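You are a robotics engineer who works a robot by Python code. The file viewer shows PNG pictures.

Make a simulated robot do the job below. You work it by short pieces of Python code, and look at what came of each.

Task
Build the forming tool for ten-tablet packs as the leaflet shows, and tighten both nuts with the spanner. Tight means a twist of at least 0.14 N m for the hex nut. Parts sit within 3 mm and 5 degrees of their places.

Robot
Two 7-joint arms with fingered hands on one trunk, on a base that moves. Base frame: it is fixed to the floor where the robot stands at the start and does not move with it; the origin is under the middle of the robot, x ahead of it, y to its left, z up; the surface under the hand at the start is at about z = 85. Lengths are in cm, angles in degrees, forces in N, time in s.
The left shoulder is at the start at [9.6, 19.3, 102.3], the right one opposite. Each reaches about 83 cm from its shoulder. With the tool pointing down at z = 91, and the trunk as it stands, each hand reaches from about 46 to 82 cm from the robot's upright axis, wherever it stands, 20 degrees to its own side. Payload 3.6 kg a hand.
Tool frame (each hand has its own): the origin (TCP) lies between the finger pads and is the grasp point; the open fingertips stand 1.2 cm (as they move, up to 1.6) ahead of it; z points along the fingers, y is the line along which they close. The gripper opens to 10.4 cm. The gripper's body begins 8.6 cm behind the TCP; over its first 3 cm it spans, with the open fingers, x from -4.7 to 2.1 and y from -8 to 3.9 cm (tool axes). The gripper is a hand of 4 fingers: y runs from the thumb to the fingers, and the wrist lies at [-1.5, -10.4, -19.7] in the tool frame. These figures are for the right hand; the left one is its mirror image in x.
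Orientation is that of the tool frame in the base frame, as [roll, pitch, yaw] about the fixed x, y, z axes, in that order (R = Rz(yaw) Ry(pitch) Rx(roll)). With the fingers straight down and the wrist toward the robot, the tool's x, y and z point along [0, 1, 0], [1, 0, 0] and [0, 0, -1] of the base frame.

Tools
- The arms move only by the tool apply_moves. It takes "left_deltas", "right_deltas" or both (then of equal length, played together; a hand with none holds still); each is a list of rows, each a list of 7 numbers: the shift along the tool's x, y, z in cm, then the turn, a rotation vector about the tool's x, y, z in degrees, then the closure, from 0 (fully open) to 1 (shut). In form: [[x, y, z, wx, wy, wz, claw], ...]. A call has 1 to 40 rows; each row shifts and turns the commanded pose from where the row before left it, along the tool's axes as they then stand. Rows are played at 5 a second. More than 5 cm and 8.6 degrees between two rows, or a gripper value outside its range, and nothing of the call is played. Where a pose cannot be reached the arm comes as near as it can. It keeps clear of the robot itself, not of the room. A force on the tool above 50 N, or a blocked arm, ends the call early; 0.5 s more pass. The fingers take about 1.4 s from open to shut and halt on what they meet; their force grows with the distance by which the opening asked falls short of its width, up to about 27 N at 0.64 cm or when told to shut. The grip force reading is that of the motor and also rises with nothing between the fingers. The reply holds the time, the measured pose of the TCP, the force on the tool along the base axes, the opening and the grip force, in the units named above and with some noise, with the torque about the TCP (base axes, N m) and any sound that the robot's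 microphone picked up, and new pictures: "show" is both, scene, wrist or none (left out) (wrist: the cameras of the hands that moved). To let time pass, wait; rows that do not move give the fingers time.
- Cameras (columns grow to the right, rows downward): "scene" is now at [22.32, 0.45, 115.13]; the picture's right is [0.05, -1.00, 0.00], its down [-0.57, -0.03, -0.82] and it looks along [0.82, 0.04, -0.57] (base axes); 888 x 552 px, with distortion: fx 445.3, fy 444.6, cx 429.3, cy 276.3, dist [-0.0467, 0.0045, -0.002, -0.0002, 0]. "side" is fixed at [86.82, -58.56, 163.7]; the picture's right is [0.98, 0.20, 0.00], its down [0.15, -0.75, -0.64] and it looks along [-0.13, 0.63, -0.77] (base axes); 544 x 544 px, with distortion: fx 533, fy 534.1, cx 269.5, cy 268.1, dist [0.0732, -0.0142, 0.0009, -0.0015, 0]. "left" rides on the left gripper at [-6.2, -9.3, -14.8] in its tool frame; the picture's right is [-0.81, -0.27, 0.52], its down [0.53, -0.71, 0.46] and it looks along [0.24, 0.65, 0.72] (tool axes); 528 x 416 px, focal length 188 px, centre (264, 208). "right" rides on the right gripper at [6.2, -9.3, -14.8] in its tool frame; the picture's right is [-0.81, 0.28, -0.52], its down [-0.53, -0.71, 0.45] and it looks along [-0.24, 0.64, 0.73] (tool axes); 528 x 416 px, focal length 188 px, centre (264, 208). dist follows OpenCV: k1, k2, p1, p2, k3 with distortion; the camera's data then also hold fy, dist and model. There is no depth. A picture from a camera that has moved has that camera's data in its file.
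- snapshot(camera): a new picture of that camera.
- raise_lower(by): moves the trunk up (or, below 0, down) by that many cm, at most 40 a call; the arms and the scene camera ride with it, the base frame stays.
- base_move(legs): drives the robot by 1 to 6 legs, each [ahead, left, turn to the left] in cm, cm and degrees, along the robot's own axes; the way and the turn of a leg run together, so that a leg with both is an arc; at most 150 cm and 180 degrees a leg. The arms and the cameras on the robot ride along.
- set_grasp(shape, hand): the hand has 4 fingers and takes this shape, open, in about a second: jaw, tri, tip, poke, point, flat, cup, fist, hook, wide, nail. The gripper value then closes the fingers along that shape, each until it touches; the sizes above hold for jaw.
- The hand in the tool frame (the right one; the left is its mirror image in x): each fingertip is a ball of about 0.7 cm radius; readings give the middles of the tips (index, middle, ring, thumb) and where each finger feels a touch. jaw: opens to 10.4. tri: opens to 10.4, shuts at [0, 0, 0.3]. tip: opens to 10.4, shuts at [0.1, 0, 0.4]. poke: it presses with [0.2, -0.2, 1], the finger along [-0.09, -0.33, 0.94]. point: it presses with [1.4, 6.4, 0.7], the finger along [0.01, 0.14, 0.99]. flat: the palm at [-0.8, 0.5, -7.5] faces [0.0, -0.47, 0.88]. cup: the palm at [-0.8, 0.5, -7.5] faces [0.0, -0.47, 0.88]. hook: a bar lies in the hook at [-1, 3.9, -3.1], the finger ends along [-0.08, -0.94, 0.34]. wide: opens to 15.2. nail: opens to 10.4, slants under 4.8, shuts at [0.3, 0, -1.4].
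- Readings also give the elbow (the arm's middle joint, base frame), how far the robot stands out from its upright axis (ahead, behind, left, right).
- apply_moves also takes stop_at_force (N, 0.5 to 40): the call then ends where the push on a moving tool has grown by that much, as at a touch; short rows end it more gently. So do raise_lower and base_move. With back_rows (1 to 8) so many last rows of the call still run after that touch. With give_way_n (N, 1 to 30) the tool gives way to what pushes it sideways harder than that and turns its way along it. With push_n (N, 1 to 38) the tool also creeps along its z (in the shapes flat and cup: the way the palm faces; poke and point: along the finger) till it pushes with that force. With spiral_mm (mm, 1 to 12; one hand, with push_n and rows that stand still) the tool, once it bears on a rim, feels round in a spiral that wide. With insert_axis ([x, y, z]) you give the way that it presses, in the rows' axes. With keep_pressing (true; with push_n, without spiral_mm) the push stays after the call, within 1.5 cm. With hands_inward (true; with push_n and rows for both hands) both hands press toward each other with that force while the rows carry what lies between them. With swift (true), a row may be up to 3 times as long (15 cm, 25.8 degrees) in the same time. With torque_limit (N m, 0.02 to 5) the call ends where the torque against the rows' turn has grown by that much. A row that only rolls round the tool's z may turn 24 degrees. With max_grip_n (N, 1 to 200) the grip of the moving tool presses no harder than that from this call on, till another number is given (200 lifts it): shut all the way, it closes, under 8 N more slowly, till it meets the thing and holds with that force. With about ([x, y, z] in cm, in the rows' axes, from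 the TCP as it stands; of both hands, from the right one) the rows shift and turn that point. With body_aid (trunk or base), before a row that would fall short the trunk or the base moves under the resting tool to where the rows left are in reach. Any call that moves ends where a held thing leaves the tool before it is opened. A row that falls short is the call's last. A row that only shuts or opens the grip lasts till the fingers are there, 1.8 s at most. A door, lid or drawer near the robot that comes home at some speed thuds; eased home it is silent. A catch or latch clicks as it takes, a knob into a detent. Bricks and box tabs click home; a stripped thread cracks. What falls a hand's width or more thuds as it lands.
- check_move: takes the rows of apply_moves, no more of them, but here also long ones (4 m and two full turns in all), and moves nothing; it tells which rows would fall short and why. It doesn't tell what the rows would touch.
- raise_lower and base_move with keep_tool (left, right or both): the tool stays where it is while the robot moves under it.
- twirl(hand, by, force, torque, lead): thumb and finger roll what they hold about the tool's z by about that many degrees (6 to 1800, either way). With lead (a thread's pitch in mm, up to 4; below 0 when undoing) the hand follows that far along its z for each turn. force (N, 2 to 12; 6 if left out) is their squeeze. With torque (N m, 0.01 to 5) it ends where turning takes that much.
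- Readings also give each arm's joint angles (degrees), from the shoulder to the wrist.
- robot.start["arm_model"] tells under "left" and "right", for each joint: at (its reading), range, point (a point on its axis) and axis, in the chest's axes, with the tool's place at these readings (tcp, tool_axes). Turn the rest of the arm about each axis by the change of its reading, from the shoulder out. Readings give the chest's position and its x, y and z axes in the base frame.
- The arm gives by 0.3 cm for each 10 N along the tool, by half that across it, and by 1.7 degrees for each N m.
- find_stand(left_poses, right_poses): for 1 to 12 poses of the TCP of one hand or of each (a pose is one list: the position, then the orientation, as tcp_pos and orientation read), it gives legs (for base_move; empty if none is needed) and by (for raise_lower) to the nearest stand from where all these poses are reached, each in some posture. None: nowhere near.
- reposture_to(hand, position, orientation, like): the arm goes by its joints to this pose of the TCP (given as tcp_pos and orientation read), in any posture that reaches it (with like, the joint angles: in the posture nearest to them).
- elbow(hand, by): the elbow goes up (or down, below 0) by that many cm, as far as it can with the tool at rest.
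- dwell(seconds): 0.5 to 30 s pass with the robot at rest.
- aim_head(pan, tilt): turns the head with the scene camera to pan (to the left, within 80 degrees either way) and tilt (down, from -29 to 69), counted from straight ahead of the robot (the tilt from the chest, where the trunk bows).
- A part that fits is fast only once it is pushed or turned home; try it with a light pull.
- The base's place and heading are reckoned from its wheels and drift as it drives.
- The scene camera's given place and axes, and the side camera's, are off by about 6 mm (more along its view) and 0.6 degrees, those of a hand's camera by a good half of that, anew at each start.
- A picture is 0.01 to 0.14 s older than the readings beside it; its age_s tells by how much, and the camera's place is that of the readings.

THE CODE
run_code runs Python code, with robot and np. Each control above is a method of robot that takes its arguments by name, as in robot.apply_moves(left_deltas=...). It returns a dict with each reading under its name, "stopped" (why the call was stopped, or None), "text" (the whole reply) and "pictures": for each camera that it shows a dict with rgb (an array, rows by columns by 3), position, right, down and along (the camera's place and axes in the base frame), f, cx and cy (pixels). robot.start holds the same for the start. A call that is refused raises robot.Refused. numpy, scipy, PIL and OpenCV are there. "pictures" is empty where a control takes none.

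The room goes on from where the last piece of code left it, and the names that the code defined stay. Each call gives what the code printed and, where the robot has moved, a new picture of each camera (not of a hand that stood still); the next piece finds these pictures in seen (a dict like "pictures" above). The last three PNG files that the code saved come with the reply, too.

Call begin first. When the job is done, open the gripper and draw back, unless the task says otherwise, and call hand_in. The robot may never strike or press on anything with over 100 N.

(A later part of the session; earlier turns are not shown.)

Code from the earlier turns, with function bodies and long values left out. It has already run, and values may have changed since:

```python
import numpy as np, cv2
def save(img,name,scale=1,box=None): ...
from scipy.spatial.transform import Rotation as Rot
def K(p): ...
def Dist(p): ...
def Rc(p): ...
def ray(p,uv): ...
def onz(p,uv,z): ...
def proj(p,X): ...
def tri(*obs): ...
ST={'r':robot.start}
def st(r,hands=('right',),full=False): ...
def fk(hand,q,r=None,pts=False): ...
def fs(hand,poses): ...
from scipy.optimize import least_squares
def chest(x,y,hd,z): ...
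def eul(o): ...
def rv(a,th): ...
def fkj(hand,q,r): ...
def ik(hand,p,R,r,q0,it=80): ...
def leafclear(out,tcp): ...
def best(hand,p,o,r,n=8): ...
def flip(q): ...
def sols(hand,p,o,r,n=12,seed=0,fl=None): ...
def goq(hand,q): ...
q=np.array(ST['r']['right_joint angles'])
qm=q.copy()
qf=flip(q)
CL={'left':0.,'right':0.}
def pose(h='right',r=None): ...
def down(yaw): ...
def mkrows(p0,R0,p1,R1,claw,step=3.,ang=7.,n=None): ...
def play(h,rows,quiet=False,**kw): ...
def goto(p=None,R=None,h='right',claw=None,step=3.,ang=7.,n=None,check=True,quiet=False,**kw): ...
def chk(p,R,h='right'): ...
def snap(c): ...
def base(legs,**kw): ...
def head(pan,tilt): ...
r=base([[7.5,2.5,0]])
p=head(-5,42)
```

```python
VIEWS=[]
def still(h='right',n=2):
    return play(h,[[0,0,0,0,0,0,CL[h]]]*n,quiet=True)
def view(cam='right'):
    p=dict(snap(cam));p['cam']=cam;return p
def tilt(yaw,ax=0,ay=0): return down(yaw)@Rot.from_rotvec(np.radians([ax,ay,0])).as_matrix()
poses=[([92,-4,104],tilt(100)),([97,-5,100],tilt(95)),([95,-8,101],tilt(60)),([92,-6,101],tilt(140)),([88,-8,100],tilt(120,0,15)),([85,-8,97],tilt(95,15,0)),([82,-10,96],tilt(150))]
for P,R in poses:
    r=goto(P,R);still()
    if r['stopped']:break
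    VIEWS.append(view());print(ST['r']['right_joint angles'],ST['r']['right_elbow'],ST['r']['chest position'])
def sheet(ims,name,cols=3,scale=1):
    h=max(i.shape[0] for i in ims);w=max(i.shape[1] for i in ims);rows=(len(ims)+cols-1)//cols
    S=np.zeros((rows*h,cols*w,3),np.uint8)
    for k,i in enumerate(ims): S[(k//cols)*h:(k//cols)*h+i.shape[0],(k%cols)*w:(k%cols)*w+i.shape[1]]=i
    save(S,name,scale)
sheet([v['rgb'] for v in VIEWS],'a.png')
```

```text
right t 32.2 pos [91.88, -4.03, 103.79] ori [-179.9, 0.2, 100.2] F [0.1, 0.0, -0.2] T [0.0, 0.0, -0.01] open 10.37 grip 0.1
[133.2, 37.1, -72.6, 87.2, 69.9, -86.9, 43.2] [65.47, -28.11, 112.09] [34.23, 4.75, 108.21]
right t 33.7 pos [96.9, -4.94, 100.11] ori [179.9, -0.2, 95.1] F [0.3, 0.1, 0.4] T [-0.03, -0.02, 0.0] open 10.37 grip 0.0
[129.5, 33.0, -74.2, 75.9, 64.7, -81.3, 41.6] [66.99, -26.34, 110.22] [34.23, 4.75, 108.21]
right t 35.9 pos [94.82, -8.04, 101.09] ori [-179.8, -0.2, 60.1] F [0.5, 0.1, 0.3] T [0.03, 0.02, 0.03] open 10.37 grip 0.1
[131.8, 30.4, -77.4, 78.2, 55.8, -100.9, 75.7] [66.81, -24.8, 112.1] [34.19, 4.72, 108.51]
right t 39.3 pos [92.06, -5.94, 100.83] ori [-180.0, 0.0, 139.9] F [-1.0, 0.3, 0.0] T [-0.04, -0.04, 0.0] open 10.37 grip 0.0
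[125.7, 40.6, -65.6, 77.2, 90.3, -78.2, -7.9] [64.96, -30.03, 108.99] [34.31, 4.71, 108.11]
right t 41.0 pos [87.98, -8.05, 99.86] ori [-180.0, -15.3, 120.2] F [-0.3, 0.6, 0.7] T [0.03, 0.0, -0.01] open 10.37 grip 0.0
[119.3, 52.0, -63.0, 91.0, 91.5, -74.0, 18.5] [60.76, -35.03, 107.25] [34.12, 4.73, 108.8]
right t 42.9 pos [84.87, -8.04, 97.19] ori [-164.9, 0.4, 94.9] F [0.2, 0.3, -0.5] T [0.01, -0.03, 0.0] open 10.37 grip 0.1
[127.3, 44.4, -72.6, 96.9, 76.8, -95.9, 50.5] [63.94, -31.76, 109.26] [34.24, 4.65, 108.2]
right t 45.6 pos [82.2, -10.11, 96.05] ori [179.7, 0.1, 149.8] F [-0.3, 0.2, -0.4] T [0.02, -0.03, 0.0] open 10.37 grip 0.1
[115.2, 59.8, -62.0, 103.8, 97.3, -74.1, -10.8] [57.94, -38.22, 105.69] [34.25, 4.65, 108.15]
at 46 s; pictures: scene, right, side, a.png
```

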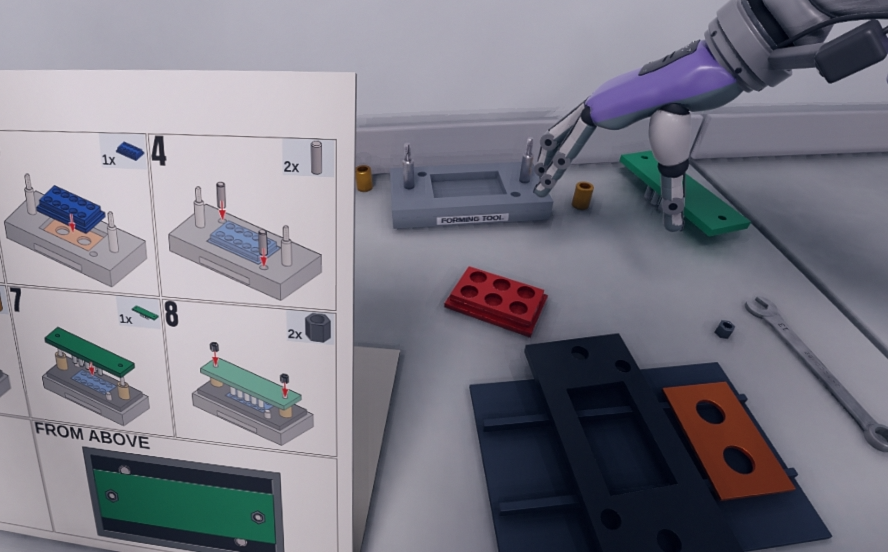

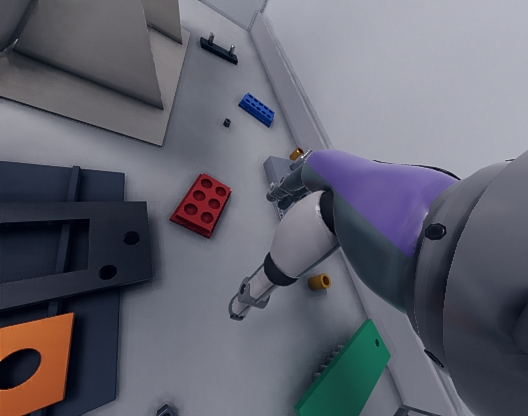

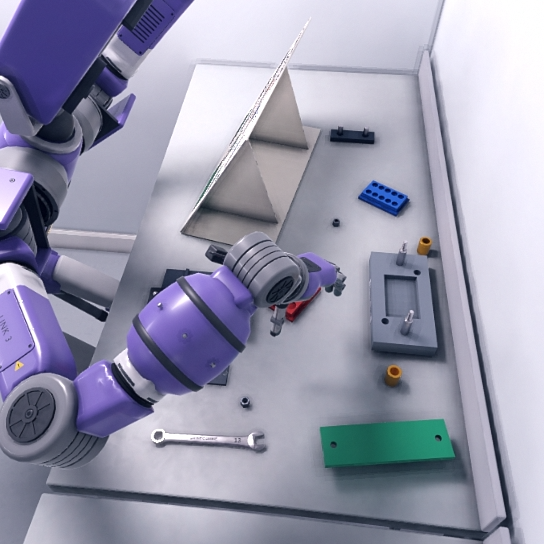

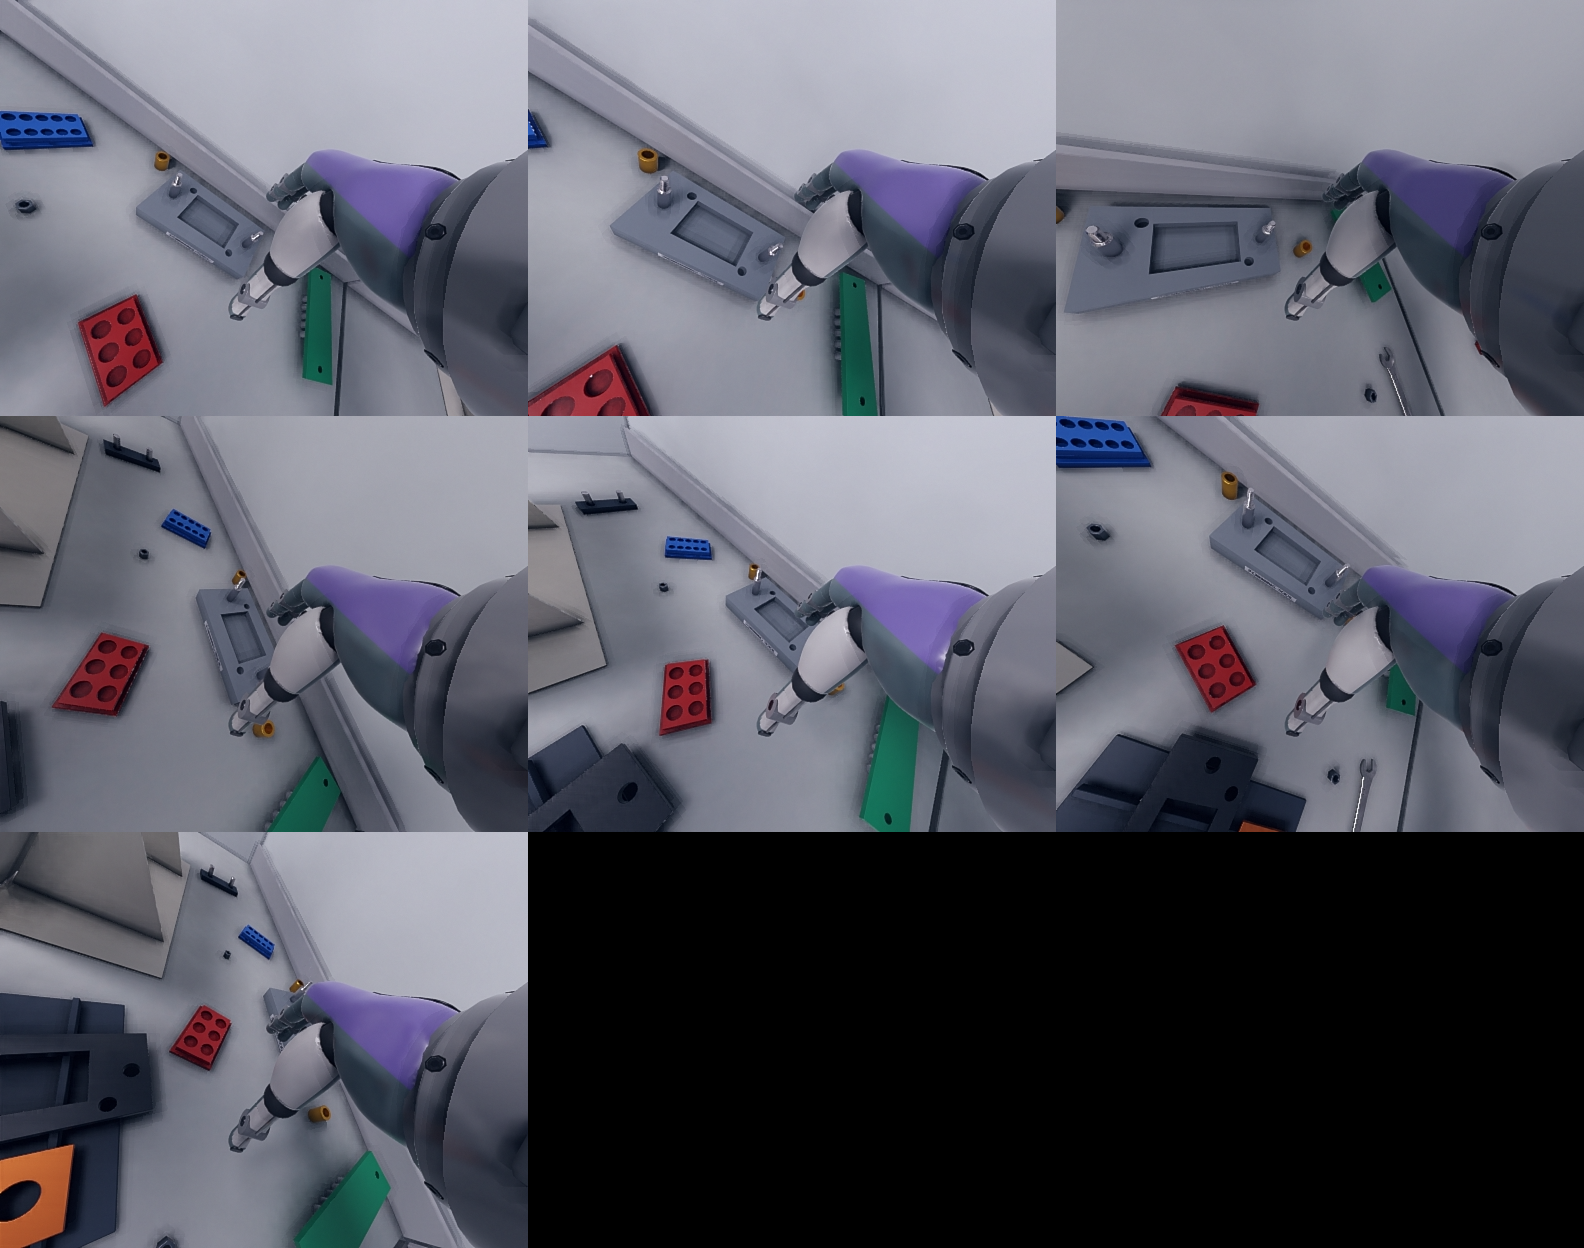

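```python
poses=[([76,-14,98],tilt(150)),([70,-20,97],tilt(186)),([80,-22,97],tilt(130)),([82,-22,97],tilt(90)),([84,-16,98],tilt(50)),([90,-26,100],tilt(100))]
n0=len(VIEWS)
for P,R in poses:
    c=robot.check_move(right_deltas=mkrows(*pose(),P,R,0)); 
    if 'every row' not in c['text']: print('skip',P,c['text']);continue
    r=goto(P,R);still()
    if r['stopped']:break
    VIEWS.append(view());print(ST['r']['right_joint angles'],ST['r']['right_elbow'],ST['r']['chest position'])
sheet([v['rgb'] for v in VIEWS[n0:]],'a.png')
goto([88,-30,108],110)
n1=len(VIEWS)
for pan,tl in [(-5,42),(-30,50),(12,30),(-20,28),(-12,62)]:
    head(pan,tl);robot.dwell(seconds=0.5);VIEWS.append(view('scene'))
sheet([v['rgb'] for v in VIEWS[n1:]],'b.png',2)
```

```text
right t 47.1 pos [75.87, -13.77, 97.98] ori [179.8, 0.1, 150.1] F [-0.6, -0.4, -0.5] T [0.0, -0.02, -0.05] open 10.37 grip 0.0
[117.5, 72.5, -60.4, 115.3, 105.0, -75.0, -10.3] [52.55, -42.02, 106.73] [34.4, 4.7, 107.89]
right t 49.3 pos [69.85, -20.02, 97.1] ori [179.7, -0.1, -173.9] F [-0.4, 0.5, -0.2] T [0.04, 0.01, -0.03] open 10.37 grip 0.0
[111.2, 79.7, -56.1, 109.4, 126.6, -90.0, -54.5] [49.42, -43.65, 106.58] [34.4, 4.7, 107.89]
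right t 51.8 pos [80.07, -22.08, 96.94] ori [-180.0, 0.0, 129.8] F [0.3, 0.5, -0.3] T [-0.02, 0.02, 0.01] open 10.37 grip 0.1
[111.3, 78.5, -56.9, 108.9, 96.7, -73.1, -3.8] [49.48, -43.49, 106.58] [34.33, 4.69, 108.08]
right t 54.0 pos [81.98, -21.98, 97.08] ori [-179.8, 0.2, 89.9] F [0.7, -0.4, 1.0] T [0.03, 0.03, 0.04] open 10.37 grip 0.1
[115.2, 73.5, -60.6, 117.1, 70.0, -84.6, 46.2] [51.9, -41.94, 106.78] [34.31, 4.65, 108.12]
right t 56.3 pos [83.91, -15.95, 98.05] ori [-180.0, -0.2, 50.0] F [-0.3, -0.5, 0.5] T [0.0, -0.01, 0.01] open 10.37 grip 0.1
[125.9, 51.1, -73.1, 111.2, 59.1, -113.2, 93.1] [61.68, -34.69, 109.02] [34.2, 4.63, 108.7]
right t 58.9 pos [90.02, -26.03, 100.03] ori [180.0, -0.1, 100.0] F [0.6, 0.1, -0.5] T [-0.03, 0.01, -0.03] open 10.37 grip 0.0
[125.1, 66.1, -68.8, 90.2, 78.5, -77.1, 19.0] [55.4, -40.42, 108.81] [34.25, 4.72, 108.47]
right t 60.5 pos [87.93, -29.9, 107.77] ori [179.6, -0.3, 110.0] F [-0.3, 0.6, 0.2] T [-0.02, 0.0, -0.02] open 10.37 grip 0.0
at 70 s; pictures: scene, right, side, a.png, b.png
```

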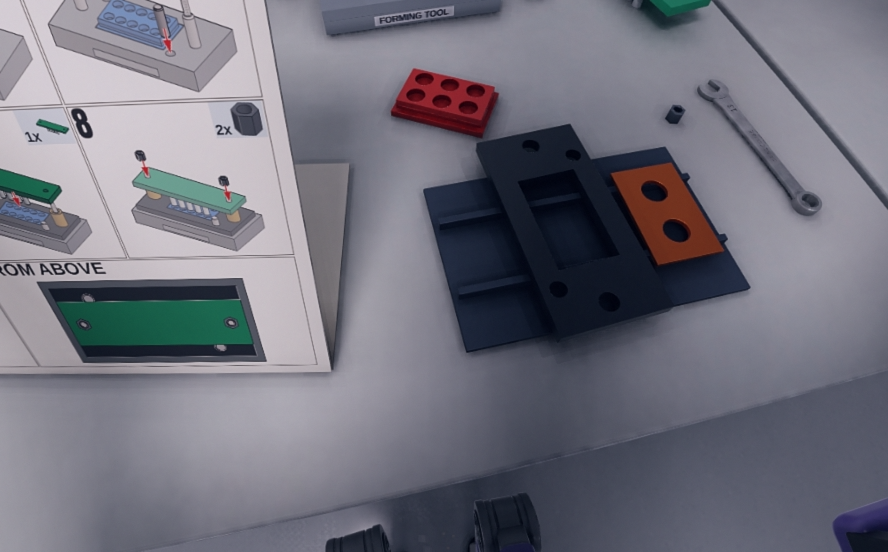

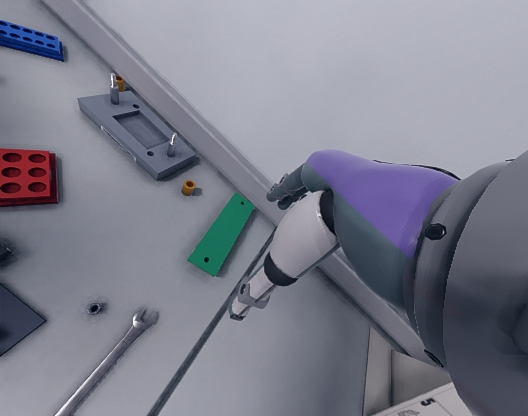

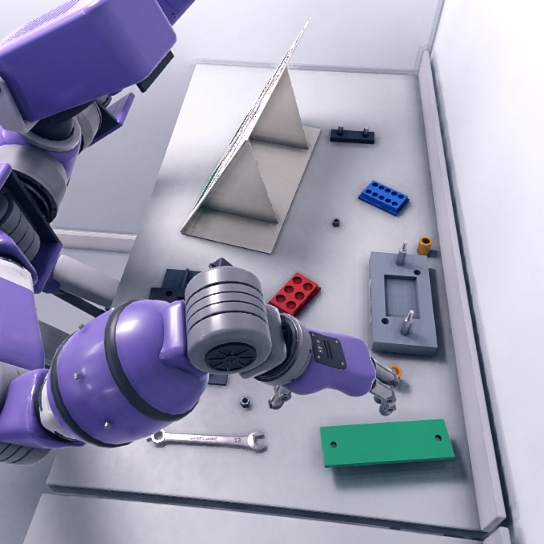

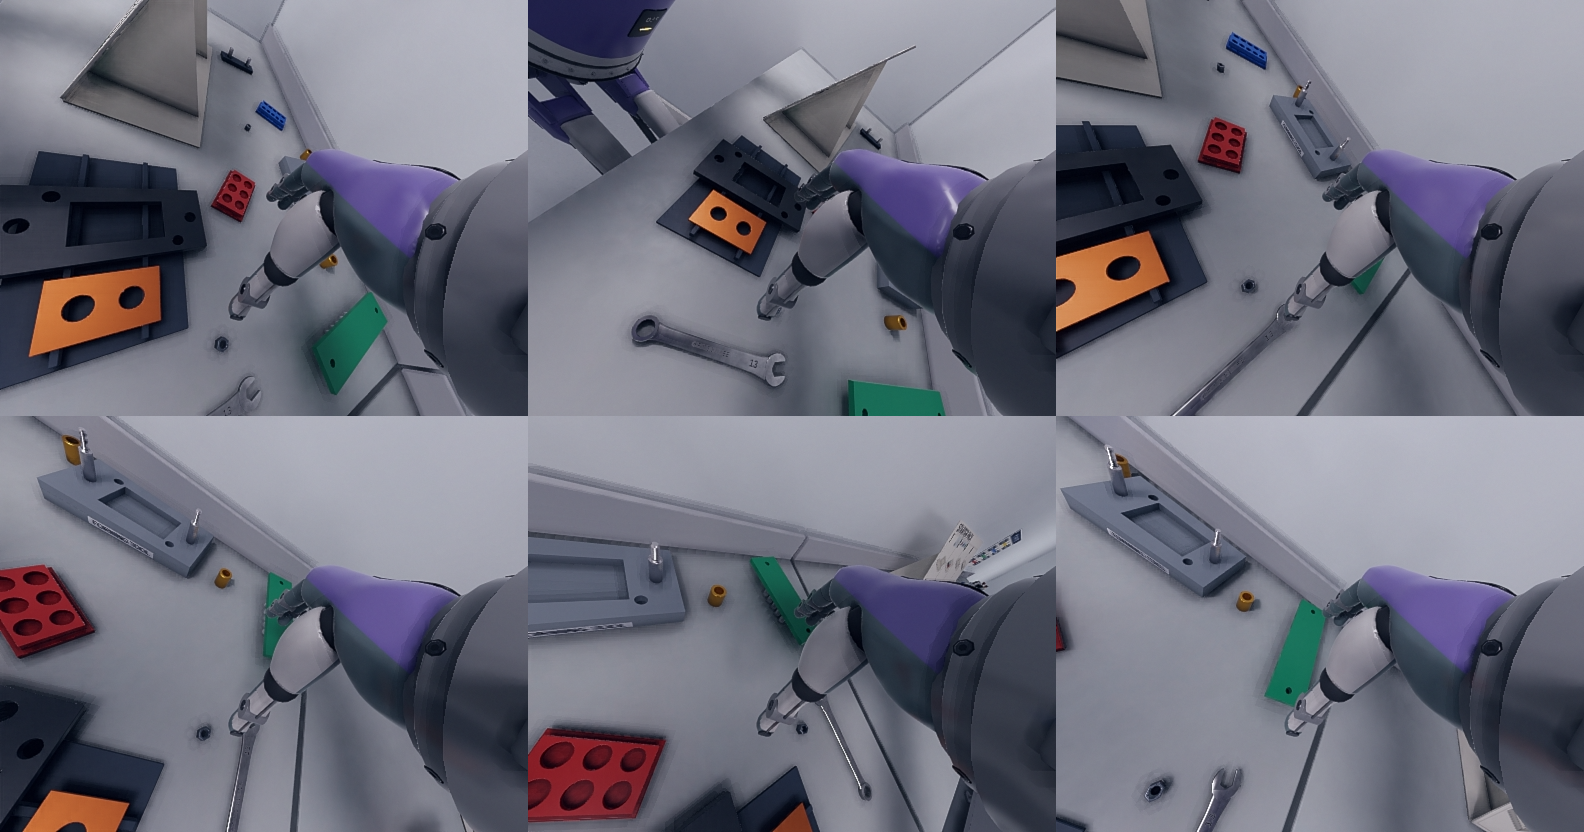

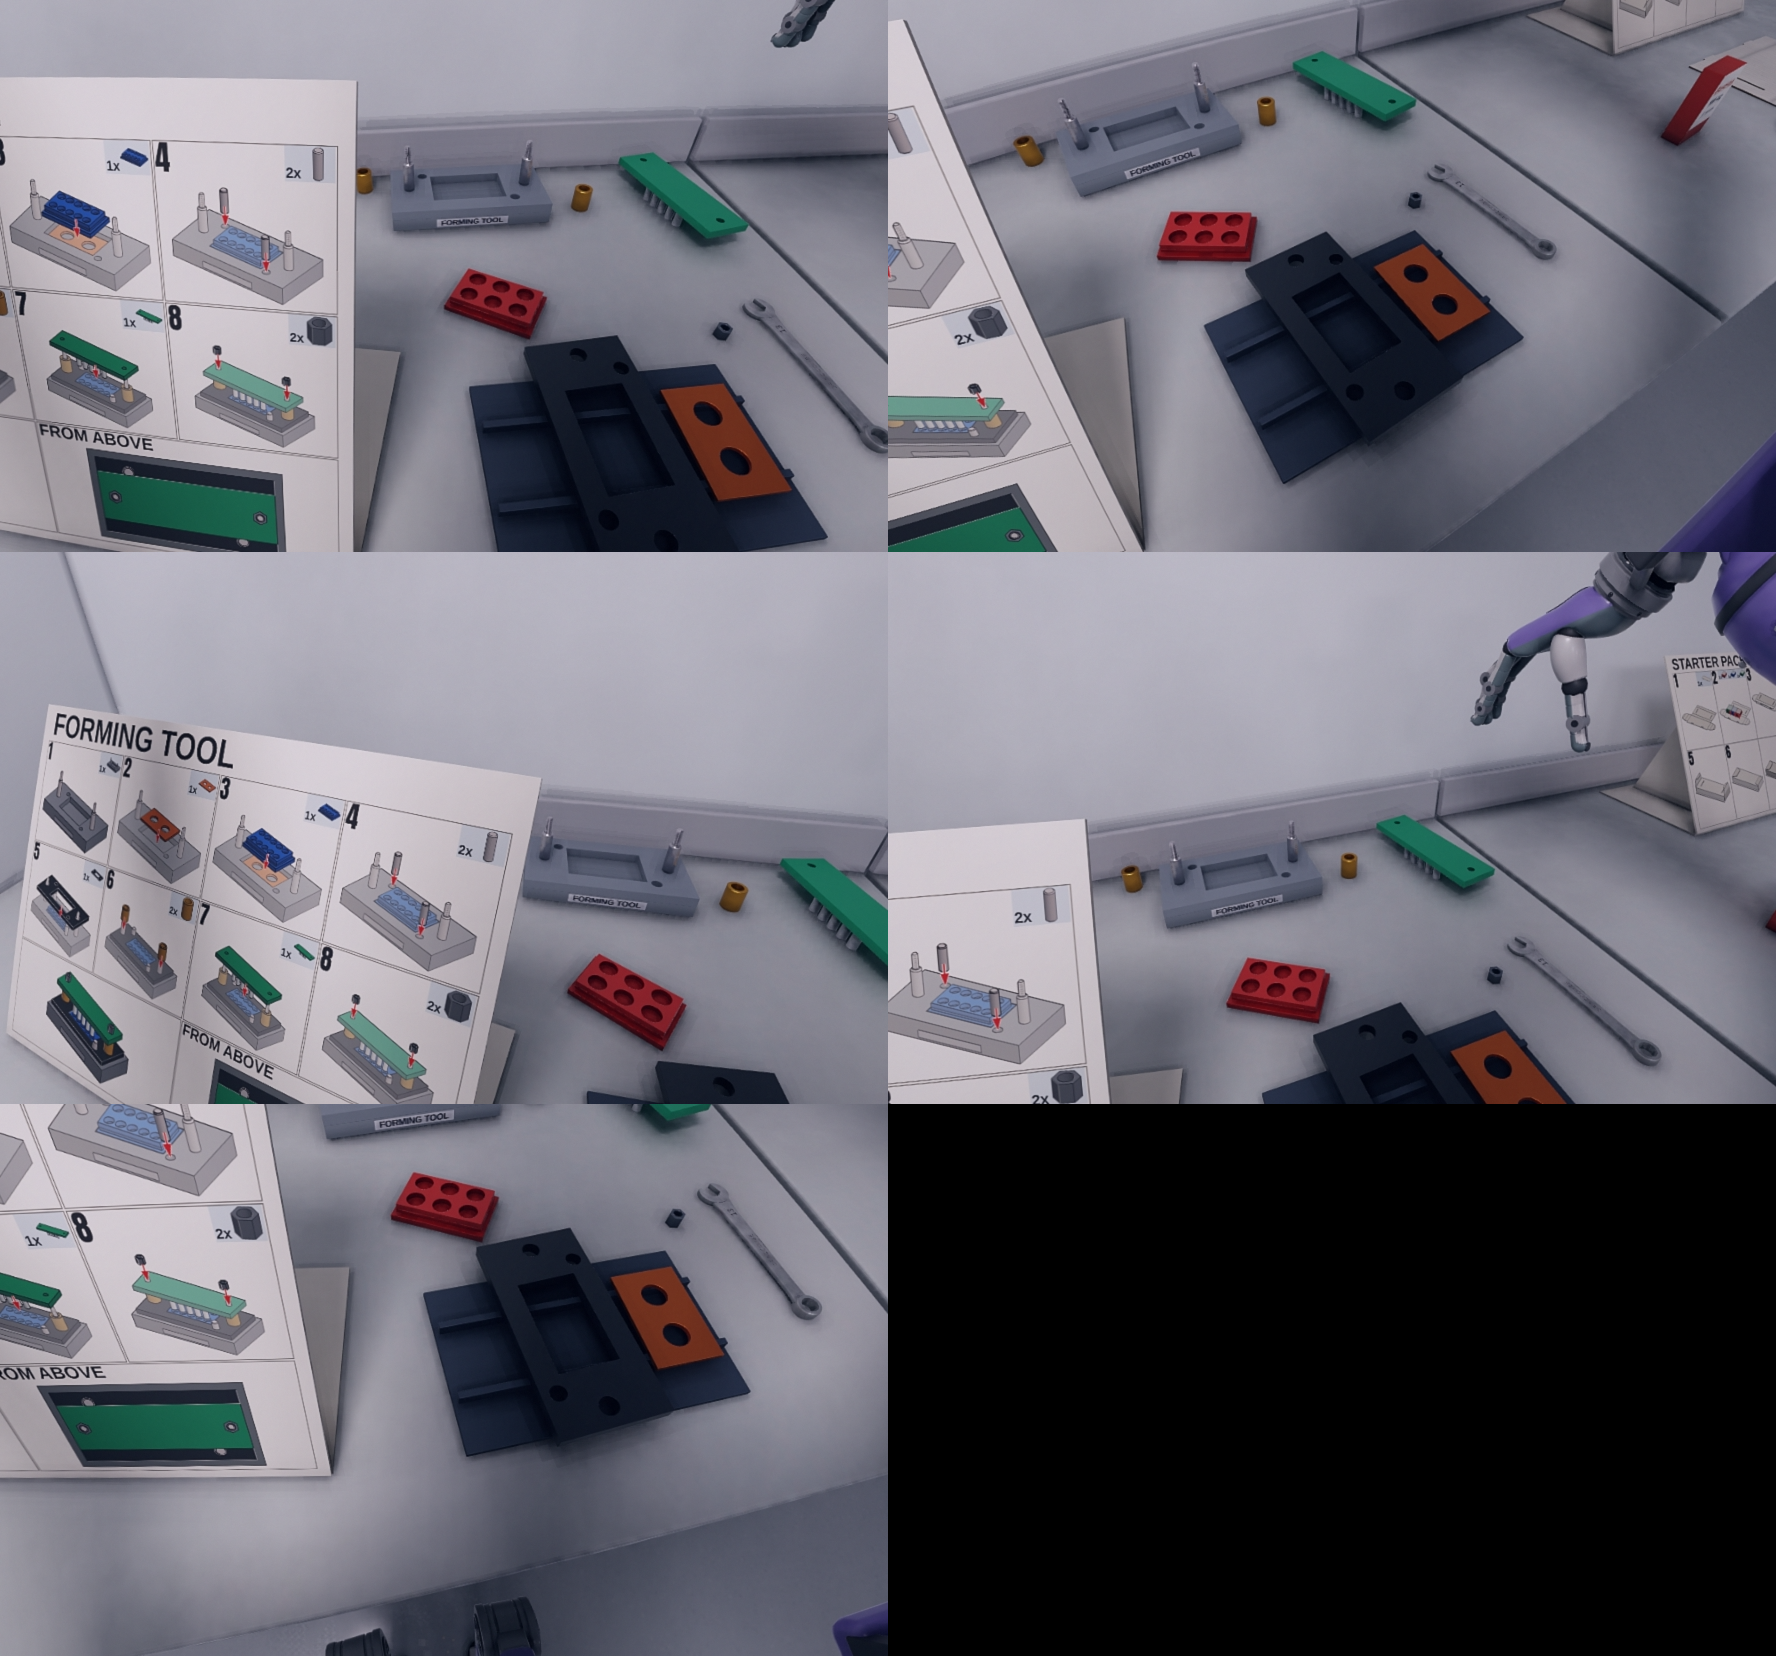

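```python
s=VIEWS[n1];w=VIEWS[2]
for a,b in [((861,350),(1155,224)),((996,344),(1236,222)),((1015,389),(1241,260)),((868,396),(1150,273)),((844,350),(1141,222)),((1030,390),(1249,261))]:
    print(tri((s,(a[0]/2-.25,a[1]/2)),(w,(b[0]-1056,b[1]))))
w=VIEWS[7]
print('shim')
for a,b in [((661,388),(160,266)),((723,384),(161,320)),((790,490),(29,356)),((718,500),(44,281)),((707,413),(131,297)),((735,461),(78,308))]:
    print(tri((s,a),(w,b)))
print('frame');s2=VIEWS[n1+4]
for a,b in [((531,146),(191,217)),((573,155),(177,240)),((558,289),(51,196)),((609,301),(15,226)),((519,181),(164,203)),((574,170),(163,240)),((617,256),(66,247)),((559,269),(72,201))]:
    print(tri((s2,a),(w,b)))
print('red');w=VIEWS[0]
for a,b in [((478,278),(101,330)),((526,294),(116,376)),((469,293),(126,315)),((518,309),(141,358))]:
    print(onz(s,a,87.2))
print('green',[onz(s,a,90) for a in [(644,159),(721,219),(620,157),(653,152),(747,226),(710,232)]])
```

```text
(array([101.12,   6.03,  89.52]), array([0.2, 0.2]))
(array([101.92,  -2.86,  89.52]), array([0.43, 0.43]))
(array([96.57, -3.57, 89.28]), array([0.4, 0.4]))
(array([95.66,  5.56, 89.35]), array([0.23, 0.23]))
(array([101.33,   7.22,  89.42]), array([0.26, 0.26]))
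(array([96.38, -4.54, 89.32]), array([0.35, 0.35]))
shim
(array([ 68.16, -13.27,  88.76]), array([0.09, 0.09]))
(array([ 68.58, -18.62,  88.74]), array([0.04, 0.04]))
(array([ 59.94, -19.39,  88.64]), array([0.01, 0.01]))
(array([ 59.41, -14.05,  88.56]), array([0.01, 0.01]))
(array([ 65.86, -16.11,  88.74]), array([0.1, 0.1]))
(array([ 62.07, -16.51,  88.63]), array([0.03, 0.03]))
frame
(array([71.37, -7.06, 88.98]), array([0.07, 0.07]))
(array([ 69.8 , -10.28,  89.11]), array([0.17, 0.17]))
(array([58.11, -5.98, 88.99]), array([0.04, 0.04]))
(array([56.75, -9.27, 89.04]), array([0.09, 0.09]))
(array([68.01, -5.31, 88.79]), array([0., 0.]))
(array([ 68.39, -10.14,  88.81]), array([0.26, 0.26]))
(array([ 60.27, -11.07,  88.81]), array([0.11, 0.11]))
(array([59.66, -6.39, 89.05]), array([0.01, 0.01]))
red
[83.12  0.51 87.2 ]
[80.71 -4.28 87.2 ]
[80.79  1.6  87.2 ]
[78.55 -3.17 87.2 ]
green [array([105.35, -24.34,  90.  ]), array([ 90.62, -28.37,  90.  ]), array([105.84, -21.05,  90.  ]), array([107.57, -26.46,  90.  ]), array([ 89.27, -30.83,  90.  ]), array([ 88.02, -25.83,  90.  ])]
at 70 s; pictures: none, as the robot has not moved
```

```python
from scipy.ndimage import map_coordinates, gaussian_filter
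CAL={'right':np.zeros(6),'scene':np.zeros(6),'side':np.zeros(6),'left':np.zeros(6)}
def cor(p,cal=None):
    c=CAL[p['cam']] if cal is None else cal
    q=dict(p);R=Rc(p);U,_,Vt=np.linalg.svd(R);R=U@Vt
    q['position']=np.array(p['position'])+R.T@c[:3]
    R2=Rot.from_rotvec(np.radians(c[3:6])).as_matrix()@R
    q['right'],q['down'],q['along']=R2;return q
def fproj(p,X):
    Xc=(X-p['position'])@Rc(p).T;z=np.maximum(Xc[:,2],1e-3);x=Xc[:,0]/z;y=Xc[:,1]/z
    d=Dist(p);r2=np.minimum(x*x+y*y,2.5);k=1+d[0]*r2+d[1]*r2*r2
    xd=x*k+2*d[2]*x*y+d[3]*(r2+2*x*x);yd=y*k+d[2]*(r2+2*y*y)+2*d[3]*x*y
    return np.c_[p['f']*xd+p['cx'],p.get('fy',p['f'])*yd+p['cy']]
# curves: (points, tangents, outward side normals or None)
def seg(a,b,n,out=None):
    a=np.array(a,float);b=np.array(b,float);t=np.linspace(.07,.93,n)[:,None]
    return a+(b-a)*t,np.tile((b-a)/np.linalg.norm(b-a),(n,1)),np.tile([0,0,0.] if out is None else out,(n,1))
def circ(c,r,n=16):
    a=np.arange(n)*2*np.pi/n;u=np.c_[np.cos(a),np.sin(a),0*a]
    return np.array(c)+r*u,np.c_[-np.sin(a),np.cos(a),0*a],0*u
def rect(L,W,z=0,nl=14,nw=8,sil=0):
    l,w=L/2,W/2
    return [seg((-l,w,z),(l,w,z),nl,(0,sil,0)),seg((-l,-w,z),(l,-w,z),nl,(0,-sil,0)),seg((l,-w,z),(l,w,z),nw,(sil,0,0)),seg((-l,-w,z),(-l,w,z),nw,(-sil,0,0))]
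def m_base(o): return rect(o['L'],o['W'],sil=1)+rect(o['pl'],o['pw'])+[circ((s*o['da'],-s*o['db'],0),o['dr']) for s in (1,-1)]
def m_shim(o): return rect(o['L'],o['W'],sil=1)+[circ((s*o['a'],0,0),o['r']) for s in (1,-1)]
def m_frame(o): return rect(o['L'],o['W'],sil=1)+rect(o['pl'],o['pw'])+[circ((s*o['da'],-s*o['db'],0),o['dr']) for s in (1,-1)]+[circ((s*o['a'],0,0),o['r']) for s in (1,-1)]
def m_red(o): return [circ((i*o['a'],s*o['b'],0),o['r']) for i in (-1,0,1) for s in (1,-1)]
def m_blue(o): return [circ((i*o['a'],s*o['b'],0),o['r'],10) for i in (-2,-1,0,1,2) for s in (1,-1)]+rect(o['L'],o['W'])
def m_green(o): return rect(o['L'],o['W'],sil=1)+[circ((s*o['a'],0,0),o['r'],12) for s in (1,-1)]
MOD={'base':m_base,'shim':m_shim,'frame':m_frame,'red':m_red,'green':m_green,'blue':m_blue}
OB={'base':dict(x=98.8,y=1.3,z=89.4,yaw=95.5,L=20,W=10,pl=9.0,pw=5.6,da=5.6,db=3.05,dr=.55),
    'shim':dict(x=64.0,y=-16.32,z=88.68,yaw=5.3,L=8.75,W=5.36,a=1.9,r=1.0),
    'frame':dict(x=64.05,y=-8.15,z=89.0,yaw=8.5,L=18.6,W=8.6,pl=8.3,pw=4.8,da=5.5,db=3.0,dr=.55,a=7.4,r=.7),
    'red':dict(x=80.8,y=-1.35,z=87.2,yaw=63.5,a=2.65,b=1.25,r=.9),
    'green':dict(x=97.9,y=-26.3,z=90.1,yaw=15.4,L=18.6,W=5.6,a=7.5,r=.45)}
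def oR(o): return eul([o.get('roll',0),o.get('pitch',0),o['yaw']])
def world(name,o,v=None):
    C=MOD[name.rstrip('0123456789')](o);R=oR(o);t=np.array([o['x'],o['y'],o['z']])
    if o.get('held'):
        p,Rt=v['tool'][o['held']];R=Rt@R;t=p+Rt@t
    return np.vstack([c[0] for c in C])@R.T+t,np.vstack([c[1] for c in C])@R.T,np.vstack([c[2] for c in C])@R.T
stack=np.array([v['rgb'] for v in VIEWS if v['cam']=='right'],float)
HM=np.zeros((416,528),np.uint8)
cv2.fillPoly(HM,[np.array([(226,322),(226,296),(262,262),(270,245),(276,210),(263,190),(300,160),(312,145),(340,146),(450,170),(528,150),(528,416),(470,416),(420,355),(400,315),(345,270),(300,280),(272,300),(245,324)])],1)
def findedges(v,X,T,O,w,hm=None):
    p=cor(v);uv=fproj(p,X);uv2=fproj(p,X+0.05*T);t=uv2-uv;t/=np.linalg.norm(t,axis=1)[:,None]+1e-9;n=np.c_[-t[:,1],t[:,0]]
    H,W=v['rgb'].shape[:2]
    ok=((X-p['position'])@p['along']>3)&(uv[:,0]>w+2)&(uv[:,0]<W-w-3)&(uv[:,1]>w+2)&(uv[:,1]<H-w-3)
    ok&=np.sum(O*(p['position']-X),1)<=0.3
    m=v.get('mask',HM if v['cam']=='right' else (HM[:,::-1] if v['cam']=='left' else None))
    if m is not None: ok&=m[np.clip(uv[:,1],0,H-1).astype(int),np.clip(uv[:,0],0,W-1).astype(int)]==0
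    if 'fl' not in v: v['fl']=gaussian_filter(np.sqrt(v['rgb'].astype(float)*255),(0.6,0.6,0))
    s=np.arange(-w-.5,w+.51,.25);idx=np.where(ok)[0]
    if len(idx)==0: return idx,np.zeros((0,2)),np.zeros((0,2))
    G=uv[idx,None]+n[idx,None]*s[None,:,None]
    I=np.stack([map_coordinates(v['fl'][:,:,c],[G[...,1],G[...,0]],order=3,mode='nearest') for c in range(3)],-1)
    g=np.linalg.norm(I[:,4:]-I[:,:-4],axis=2);sm=s[2:-2]
    k=np.argmax(g*np.exp(-.5*(sm/(w*1.0))**2*(w>2.1)),1);ar=np.arange(len(idx))
    for _ in range(4):
        k=np.clip(k,1,len(sm)-2);k=k+(g[ar,k+1]>g[ar,k])*1-((g[ar,k-1]>g[ar,k])&(g[ar,k+1]<=g[ar,k]))*1
    good=(k>0)&(k<len(sm)-1);k=np.clip(k,1,len(sm)-2);good&=g[ar,k]>5
    a,b,c=g[ar,k-1],g[ar,k],g[ar,k+1];off=sm[k]+.25*np.clip(.5*(a-c)/(a-2*b+c-1e-9),-1,1)
    return idx[good],(uv[idx]+n[idx]*off[:,None])[good],n[idx][good]
def fit(views,free,cams=(),ws=(5,3,2,1.5),verbose=True,obs=None):
    obs=obs or OB
    keys=[(n,k) for n in free for k in free[n]]
    def setx(x):
        for (n,k),a in zip(keys,x): obs[n][k]=float(a)
        for i,c in enumerate(cams): CAL[c]=np.array(x[len(keys)+6*i:len(keys)+6*i+6])
    x=np.array([obs[n].get(k,0.) for n,k in keys]+[a for c in cams for a in CAL[c]],float)
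    for w in ws:
        M=[[ (n,)+findedges(v,*world(n,obs[n],v),w) for n in free if n not in v.get('skip',())] for v in views]
        def res(x,split=False):
            setx(x);Wd={n:world(n,obs[n])[0] for n in free if not obs[n].get('held')};out=[]
            for v,m in zip(views,M):
                p=cor(v);o=[np.sum((fproj(p,(Wd[n] if n in Wd else world(n,obs[n],v)[0])[i])-e)*nn,1) for n,i,e,nn in m if len(i)]
                out.append(np.concatenate(o) if o else np.zeros(0))
            return out if split else np.concatenate(out)
        S=least_squares(res,x,loss='cauchy',f_scale=max(.35,w/5),max_nfev=25,diff_step=None);x=S.x;setx(x)
    if verbose:
        print('views n/mad',[(len(a),round(float(np.median(abs(a))),2)) for a in res(x,True) if len(a)])
        for n in free: print(n,{k:round(a,2) if isinstance(a,float) else a for k,a in obs[n].items()})
        for c in cams: print(c,CAL[c])
def overlay(v,names,scale=4,box=None,obs=None,extra=None):
    obs=obs or OB;p=cor(v);U=[]
    for n in names:
        X,T,O=world(n,obs[n],v);X=X[(X-p['position'])@p['along']>2];U.append(fproj(p,X))
    if extra is not None: U.append(fproj(p,np.atleast_2d(np.array(extra,float))))
    U=np.vstack(U);H,W=v['rgb'].shape[:2]
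    if box is None:
        lo=np.clip(U.min(0)-15,0,[W-30,H-30]);hi=np.clip(U.max(0)+15,lo+30,[W,H]);box=(int(lo[0]),int(lo[1]),int(hi[0]),int(hi[1]))
    im=v['rgb'][box[1]:box[3],box[0]:box[2]]
    if scale>20: scale=scale/max(im.shape[:2])
    im=cv2.resize(im,None,fx=scale,fy=scale,interpolation=cv2.INTER_CUBIC)
    for u in U:
        q=(u-box[:2]+.5)*scale-.5
        if abs(q).max()<5000: cv2.circle(im,(int(q[0]*8),int(q[1]*8)),10,(255,255,0),-1,cv2.LINE_AA,3)
    return im
sheet([overlay(VIEWS[i],[n],520) for i,n in [(2,'base'),(1,'base'),(n1,'base'),(7,'shim'),(7,'frame'),(n1+4,'frame'),(0,'red'),(n1,'red'),(12,'green')]],'a.png')
```

```text
at 70 s; pictures: a.png
```

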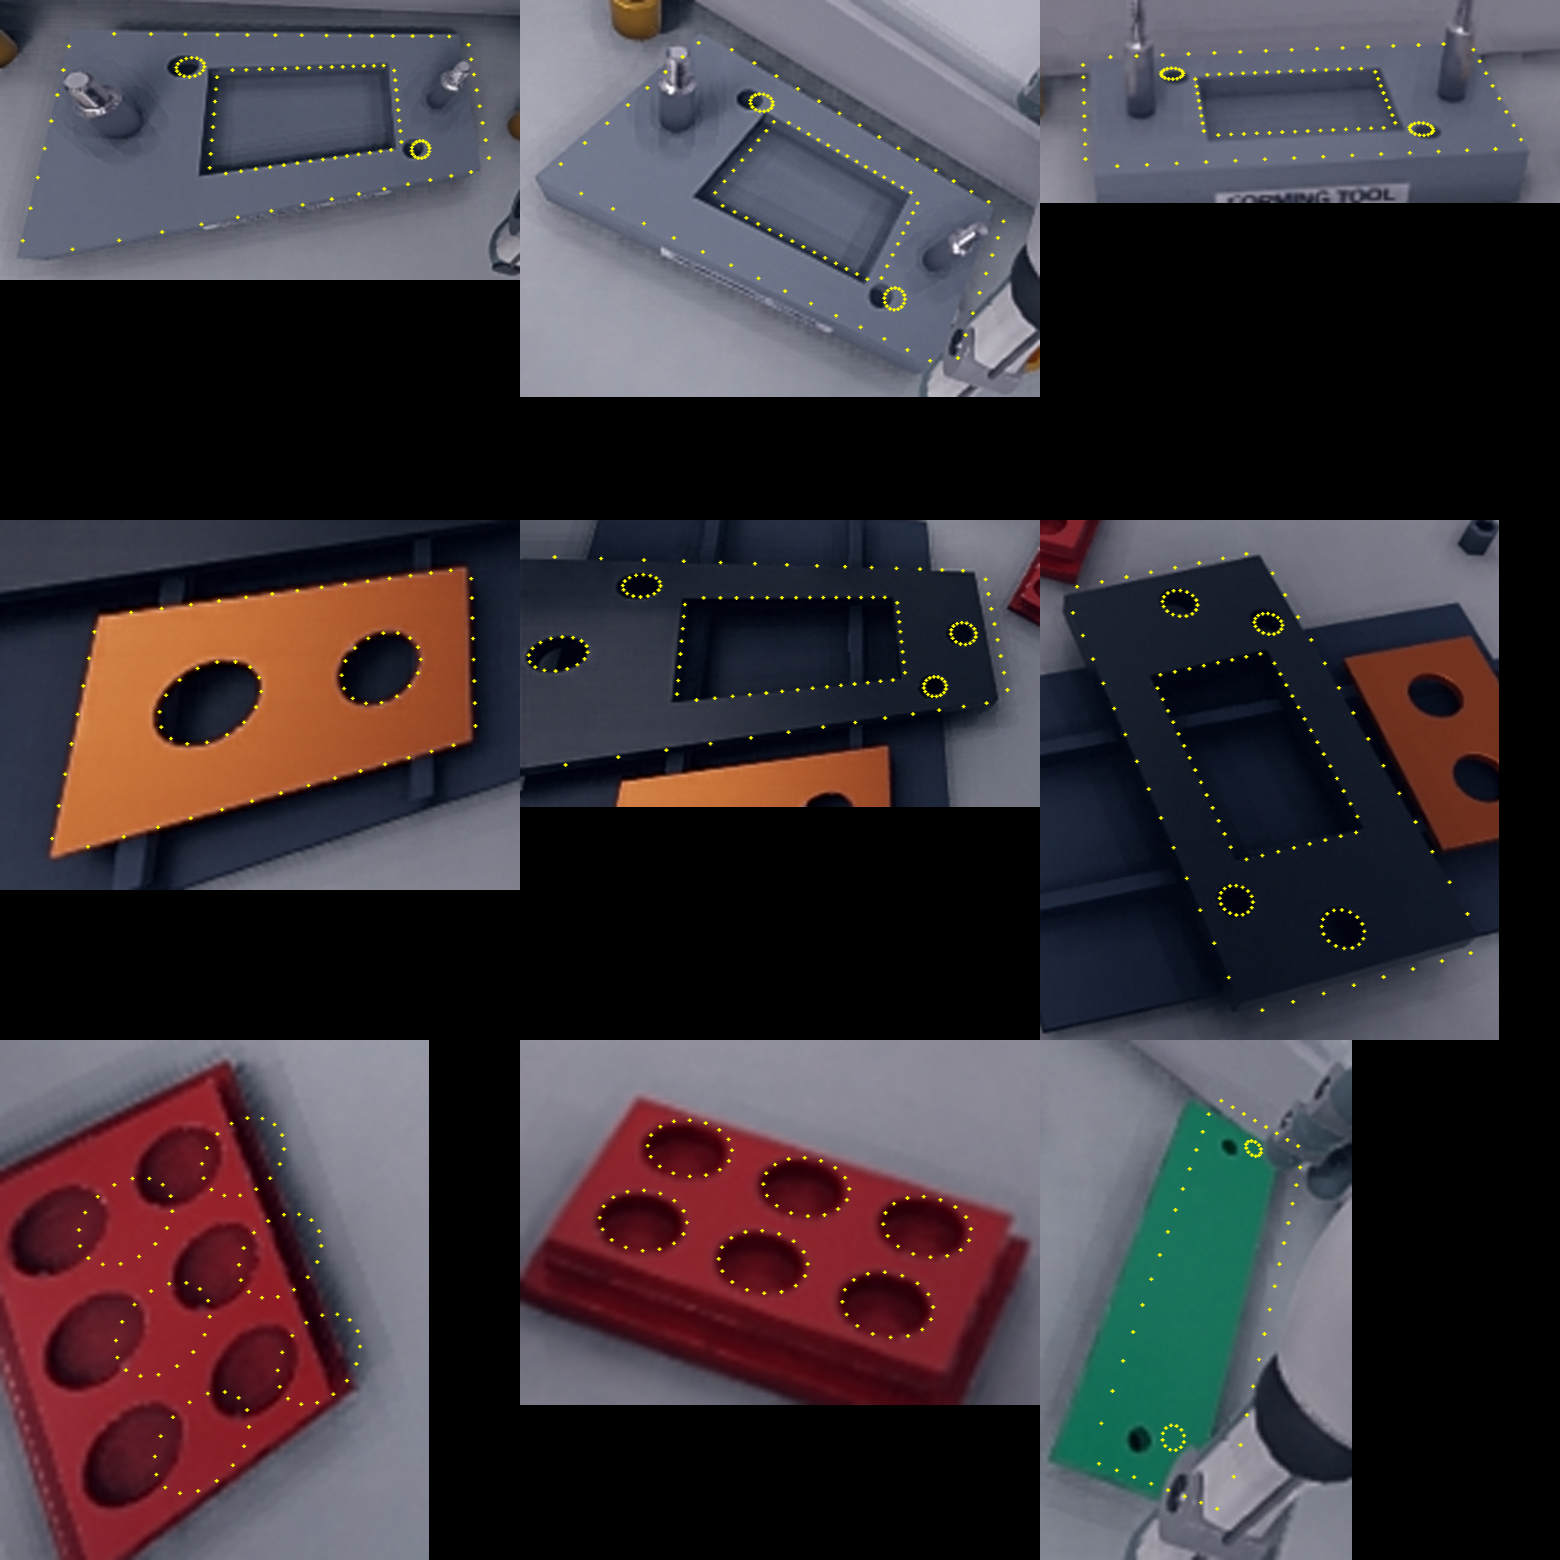

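```python
PT={0:dict(A=(193,190),B=(228,252),gn=(320,369),gf=(322,278),rnl=(101,330),rfl=(126,315),rnr=(116,376),rfr=(141,358)),
1:dict(A=(163,196),B=(214,271),gn=(334,400),gf=(325,285)),2:dict(A=(85,222),B=(193,261)),
3:dict(A=(245,190),B=(240,254),gf=(325,366),rfl=(125,232),rnl=(104,230),rnr=(81,274),rfr=(107,276)),
4:dict(rnl=(147,256),rfl=(167,254),rnr=(144,298),rfr=(167,293),gn=(360,402)),
5:dict(A=(212,105),B=(255,174),rnl=(138,232),rfl=(160,224),rnr=(160,275),rfr=(182,263)),
6:dict(rnl=(204,183),rfl=(220,186),rnr=(190,210),rfr=(209,218),gf=(377,343),f1=(131,238),f2=(107,272)),
7:dict(sf=(131,297),sn=(78,308),f1=(191,217),f2=(177,240),f3=(51,196),f4=(15,226),gn=(332,363)),
8:dict(sf=(216,228),sn=(190,213)),10:dict(A=(146,65),B=(169,128)),11:dict(B=(113,184)),
12:dict(A=(97,81),B=(132,146),gf=(257,196),gn=(232,275)),
n1:dict(A=(422,176),B=(515,196),gf=(644,159),gn=(721,219),rfl=(478,278),rfr=(526,294),rnl=(469,293),rnr=(518,309),sf=(707,413),sn=(735,461),f1=(578,354),f2=(622,368),f3=(608,520)),
n1+1:dict(A=(206,130),B=(311,126),gf=(427,61),gn=(504,101),sf=(528,273),sn=(557,304)),
n1+4:dict(sf=(654,191),sn=(677,230),f1=(531,146),f2=(573,155),f3=(558,289),f4=(609,301))}
names=sorted({k for d in PT.values() for k in d})
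X0=np.array([tri(*[(VIEWS[i],d[k]) for i,d in PT.items() if k in d])[0] for k in names])
def rs(x):
    X=x[12:].reshape(-1,3);o=[]
    for i,d in PT.items():
        v=VIEWS[i];p=cor(v,x[:6] if v['cam']=='right' else x[6:12])
        o.append((fproj(p,X[[names.index(k) for k in d]])-np.array(list(d.values()))).ravel())
    return np.concatenate(o+[x[:12]*0.5])
S=least_squares(rs,np.r_[np.zeros(12),X0.ravel()],loss='soft_l1')
print(S.x[:6],S.x[6:12],np.sqrt(np.mean(S.fun**2)),abs(S.fun).max())
PX=dict(zip(names,S.x[12:].reshape(-1,3)));print(PX)
CAL['right']=S.x[:6].copy();CAL['scene']=S.x[6:12].copy()
def seed(n,a,b,dyaw=0):
    c=(a+b)/2;OB[n].update(x=c[0],y=c[1],z=c[2],yaw=float(np.degrees(np.arctan2(*(a-b)[1::-1]))+dyaw))
seed('base',PX['A'],PX['B'],np.degrees(np.arctan2(3.05,5.6)));seed('shim',PX['sf'],PX['sn']);seed('frame',PX['f1'],PX['f4']);seed('green',PX['gf'],PX['gn'])
seed('red',(PX['rfl']+PX['rnl'])/2,(PX['rfr']+PX['rnr'])/2)
OB['frame'].update(L=18.2,W=8.4);OB['green'].update(L=18.2,W=5.4)
print(OB)
sheet([overlay(VIEWS[i],[n],520) for i,n in [(2,'base'),(1,'base'),(n1,'base'),(7,'shim'),(7,'frame'),(n1+4,'frame'),(0,'red'),(n1,'red'),(12,'green')]],'a.png')
```

```text
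[0.17 0.47 0.74 0.33 0.64 0.2 ] [-0.11  0.38  0.34  0.74  0.52 -0.64] 2.275711666863441 27.736126205561277
{'A': array([101.4 ,   7.44,  87.74]), 'B': array([96.34, -4.52, 87.71]), 'f1': array([71.67, -6.94, 87.24]), 'f2': array([ 70.18, -10.29,  87.25]), 'f3': array([58.01, -5.83, 87.25]), 'f4': array([56.59, -9.21, 87.32]), 'gf': array([104.87, -23.82,  88.3 ]), 'gn': array([ 90.23, -27.9 ,  88.37]), 'rfl': array([82.05,  1.21, 86.84]), 'rfr': array([79.87, -3.61, 86.56]), 'rnl': array([79.83,  2.19, 86.69]), 'rnr': array([77.63, -2.57, 86.55]), 'sf': array([ 66.13, -16.3 ,  86.6 ]), 'sn': array([ 62.15, -16.72,  86.61])}
{'base': {'x': np.float64(98.86574306303876), 'y': np.float64(1.4567260576439698), 'z': np.float64(87.72430903910958), 'yaw': 95.64396319416731, 'L': 20, 'W': 10, 'pl': 9.0, 'pw': 5.6, 'da': 5.6, 'db': 3.05, 'dr': 0.55}, 'shim': {'x': np.float64(64.13944848535051), 'y': np.float64(-16.507392899680525), 'z': np.float64(86.60508309328725), 'yaw': 5.988928946408563, 'L': 8.75, 'W': 5.36, 'a': 1.9, 'r': 1.0}, 'frame': {'x': np.float64(64.13155260270388), 'y': np.float64(-8.073251413577514), 'z': np.float64(87.27666177831159), 'yaw': 8.578933037370968, 'L': 18.2, 'W': 8.4, 'pl': 8.3, 'pw': 4.8, 'da': 5.5, 'db': 3.0, 'dr': 0.55, 'a': 7.4, 'r': 0.7}, 'red': {'x': np.float64(79.84678742913337), 'y': np.float64(-0.6960605731939926), 'z': np.float64(86.66082528368268), 'yaw': 65.47207895233265, 'a': 2.65, 'b': 1.25, 'r': 0.9}, 'green': {'x': np.float64(97.54835987747983), 'y': np.float64(-25.861289847107173), 'z': np.float64(88.33447434393605), 'yaw': 15.584213178997835, 'L': 18.2, 'W': 5.4, 'a': 7.5, 'r': 0.45}}
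at 70 s; pictures: a.png
```

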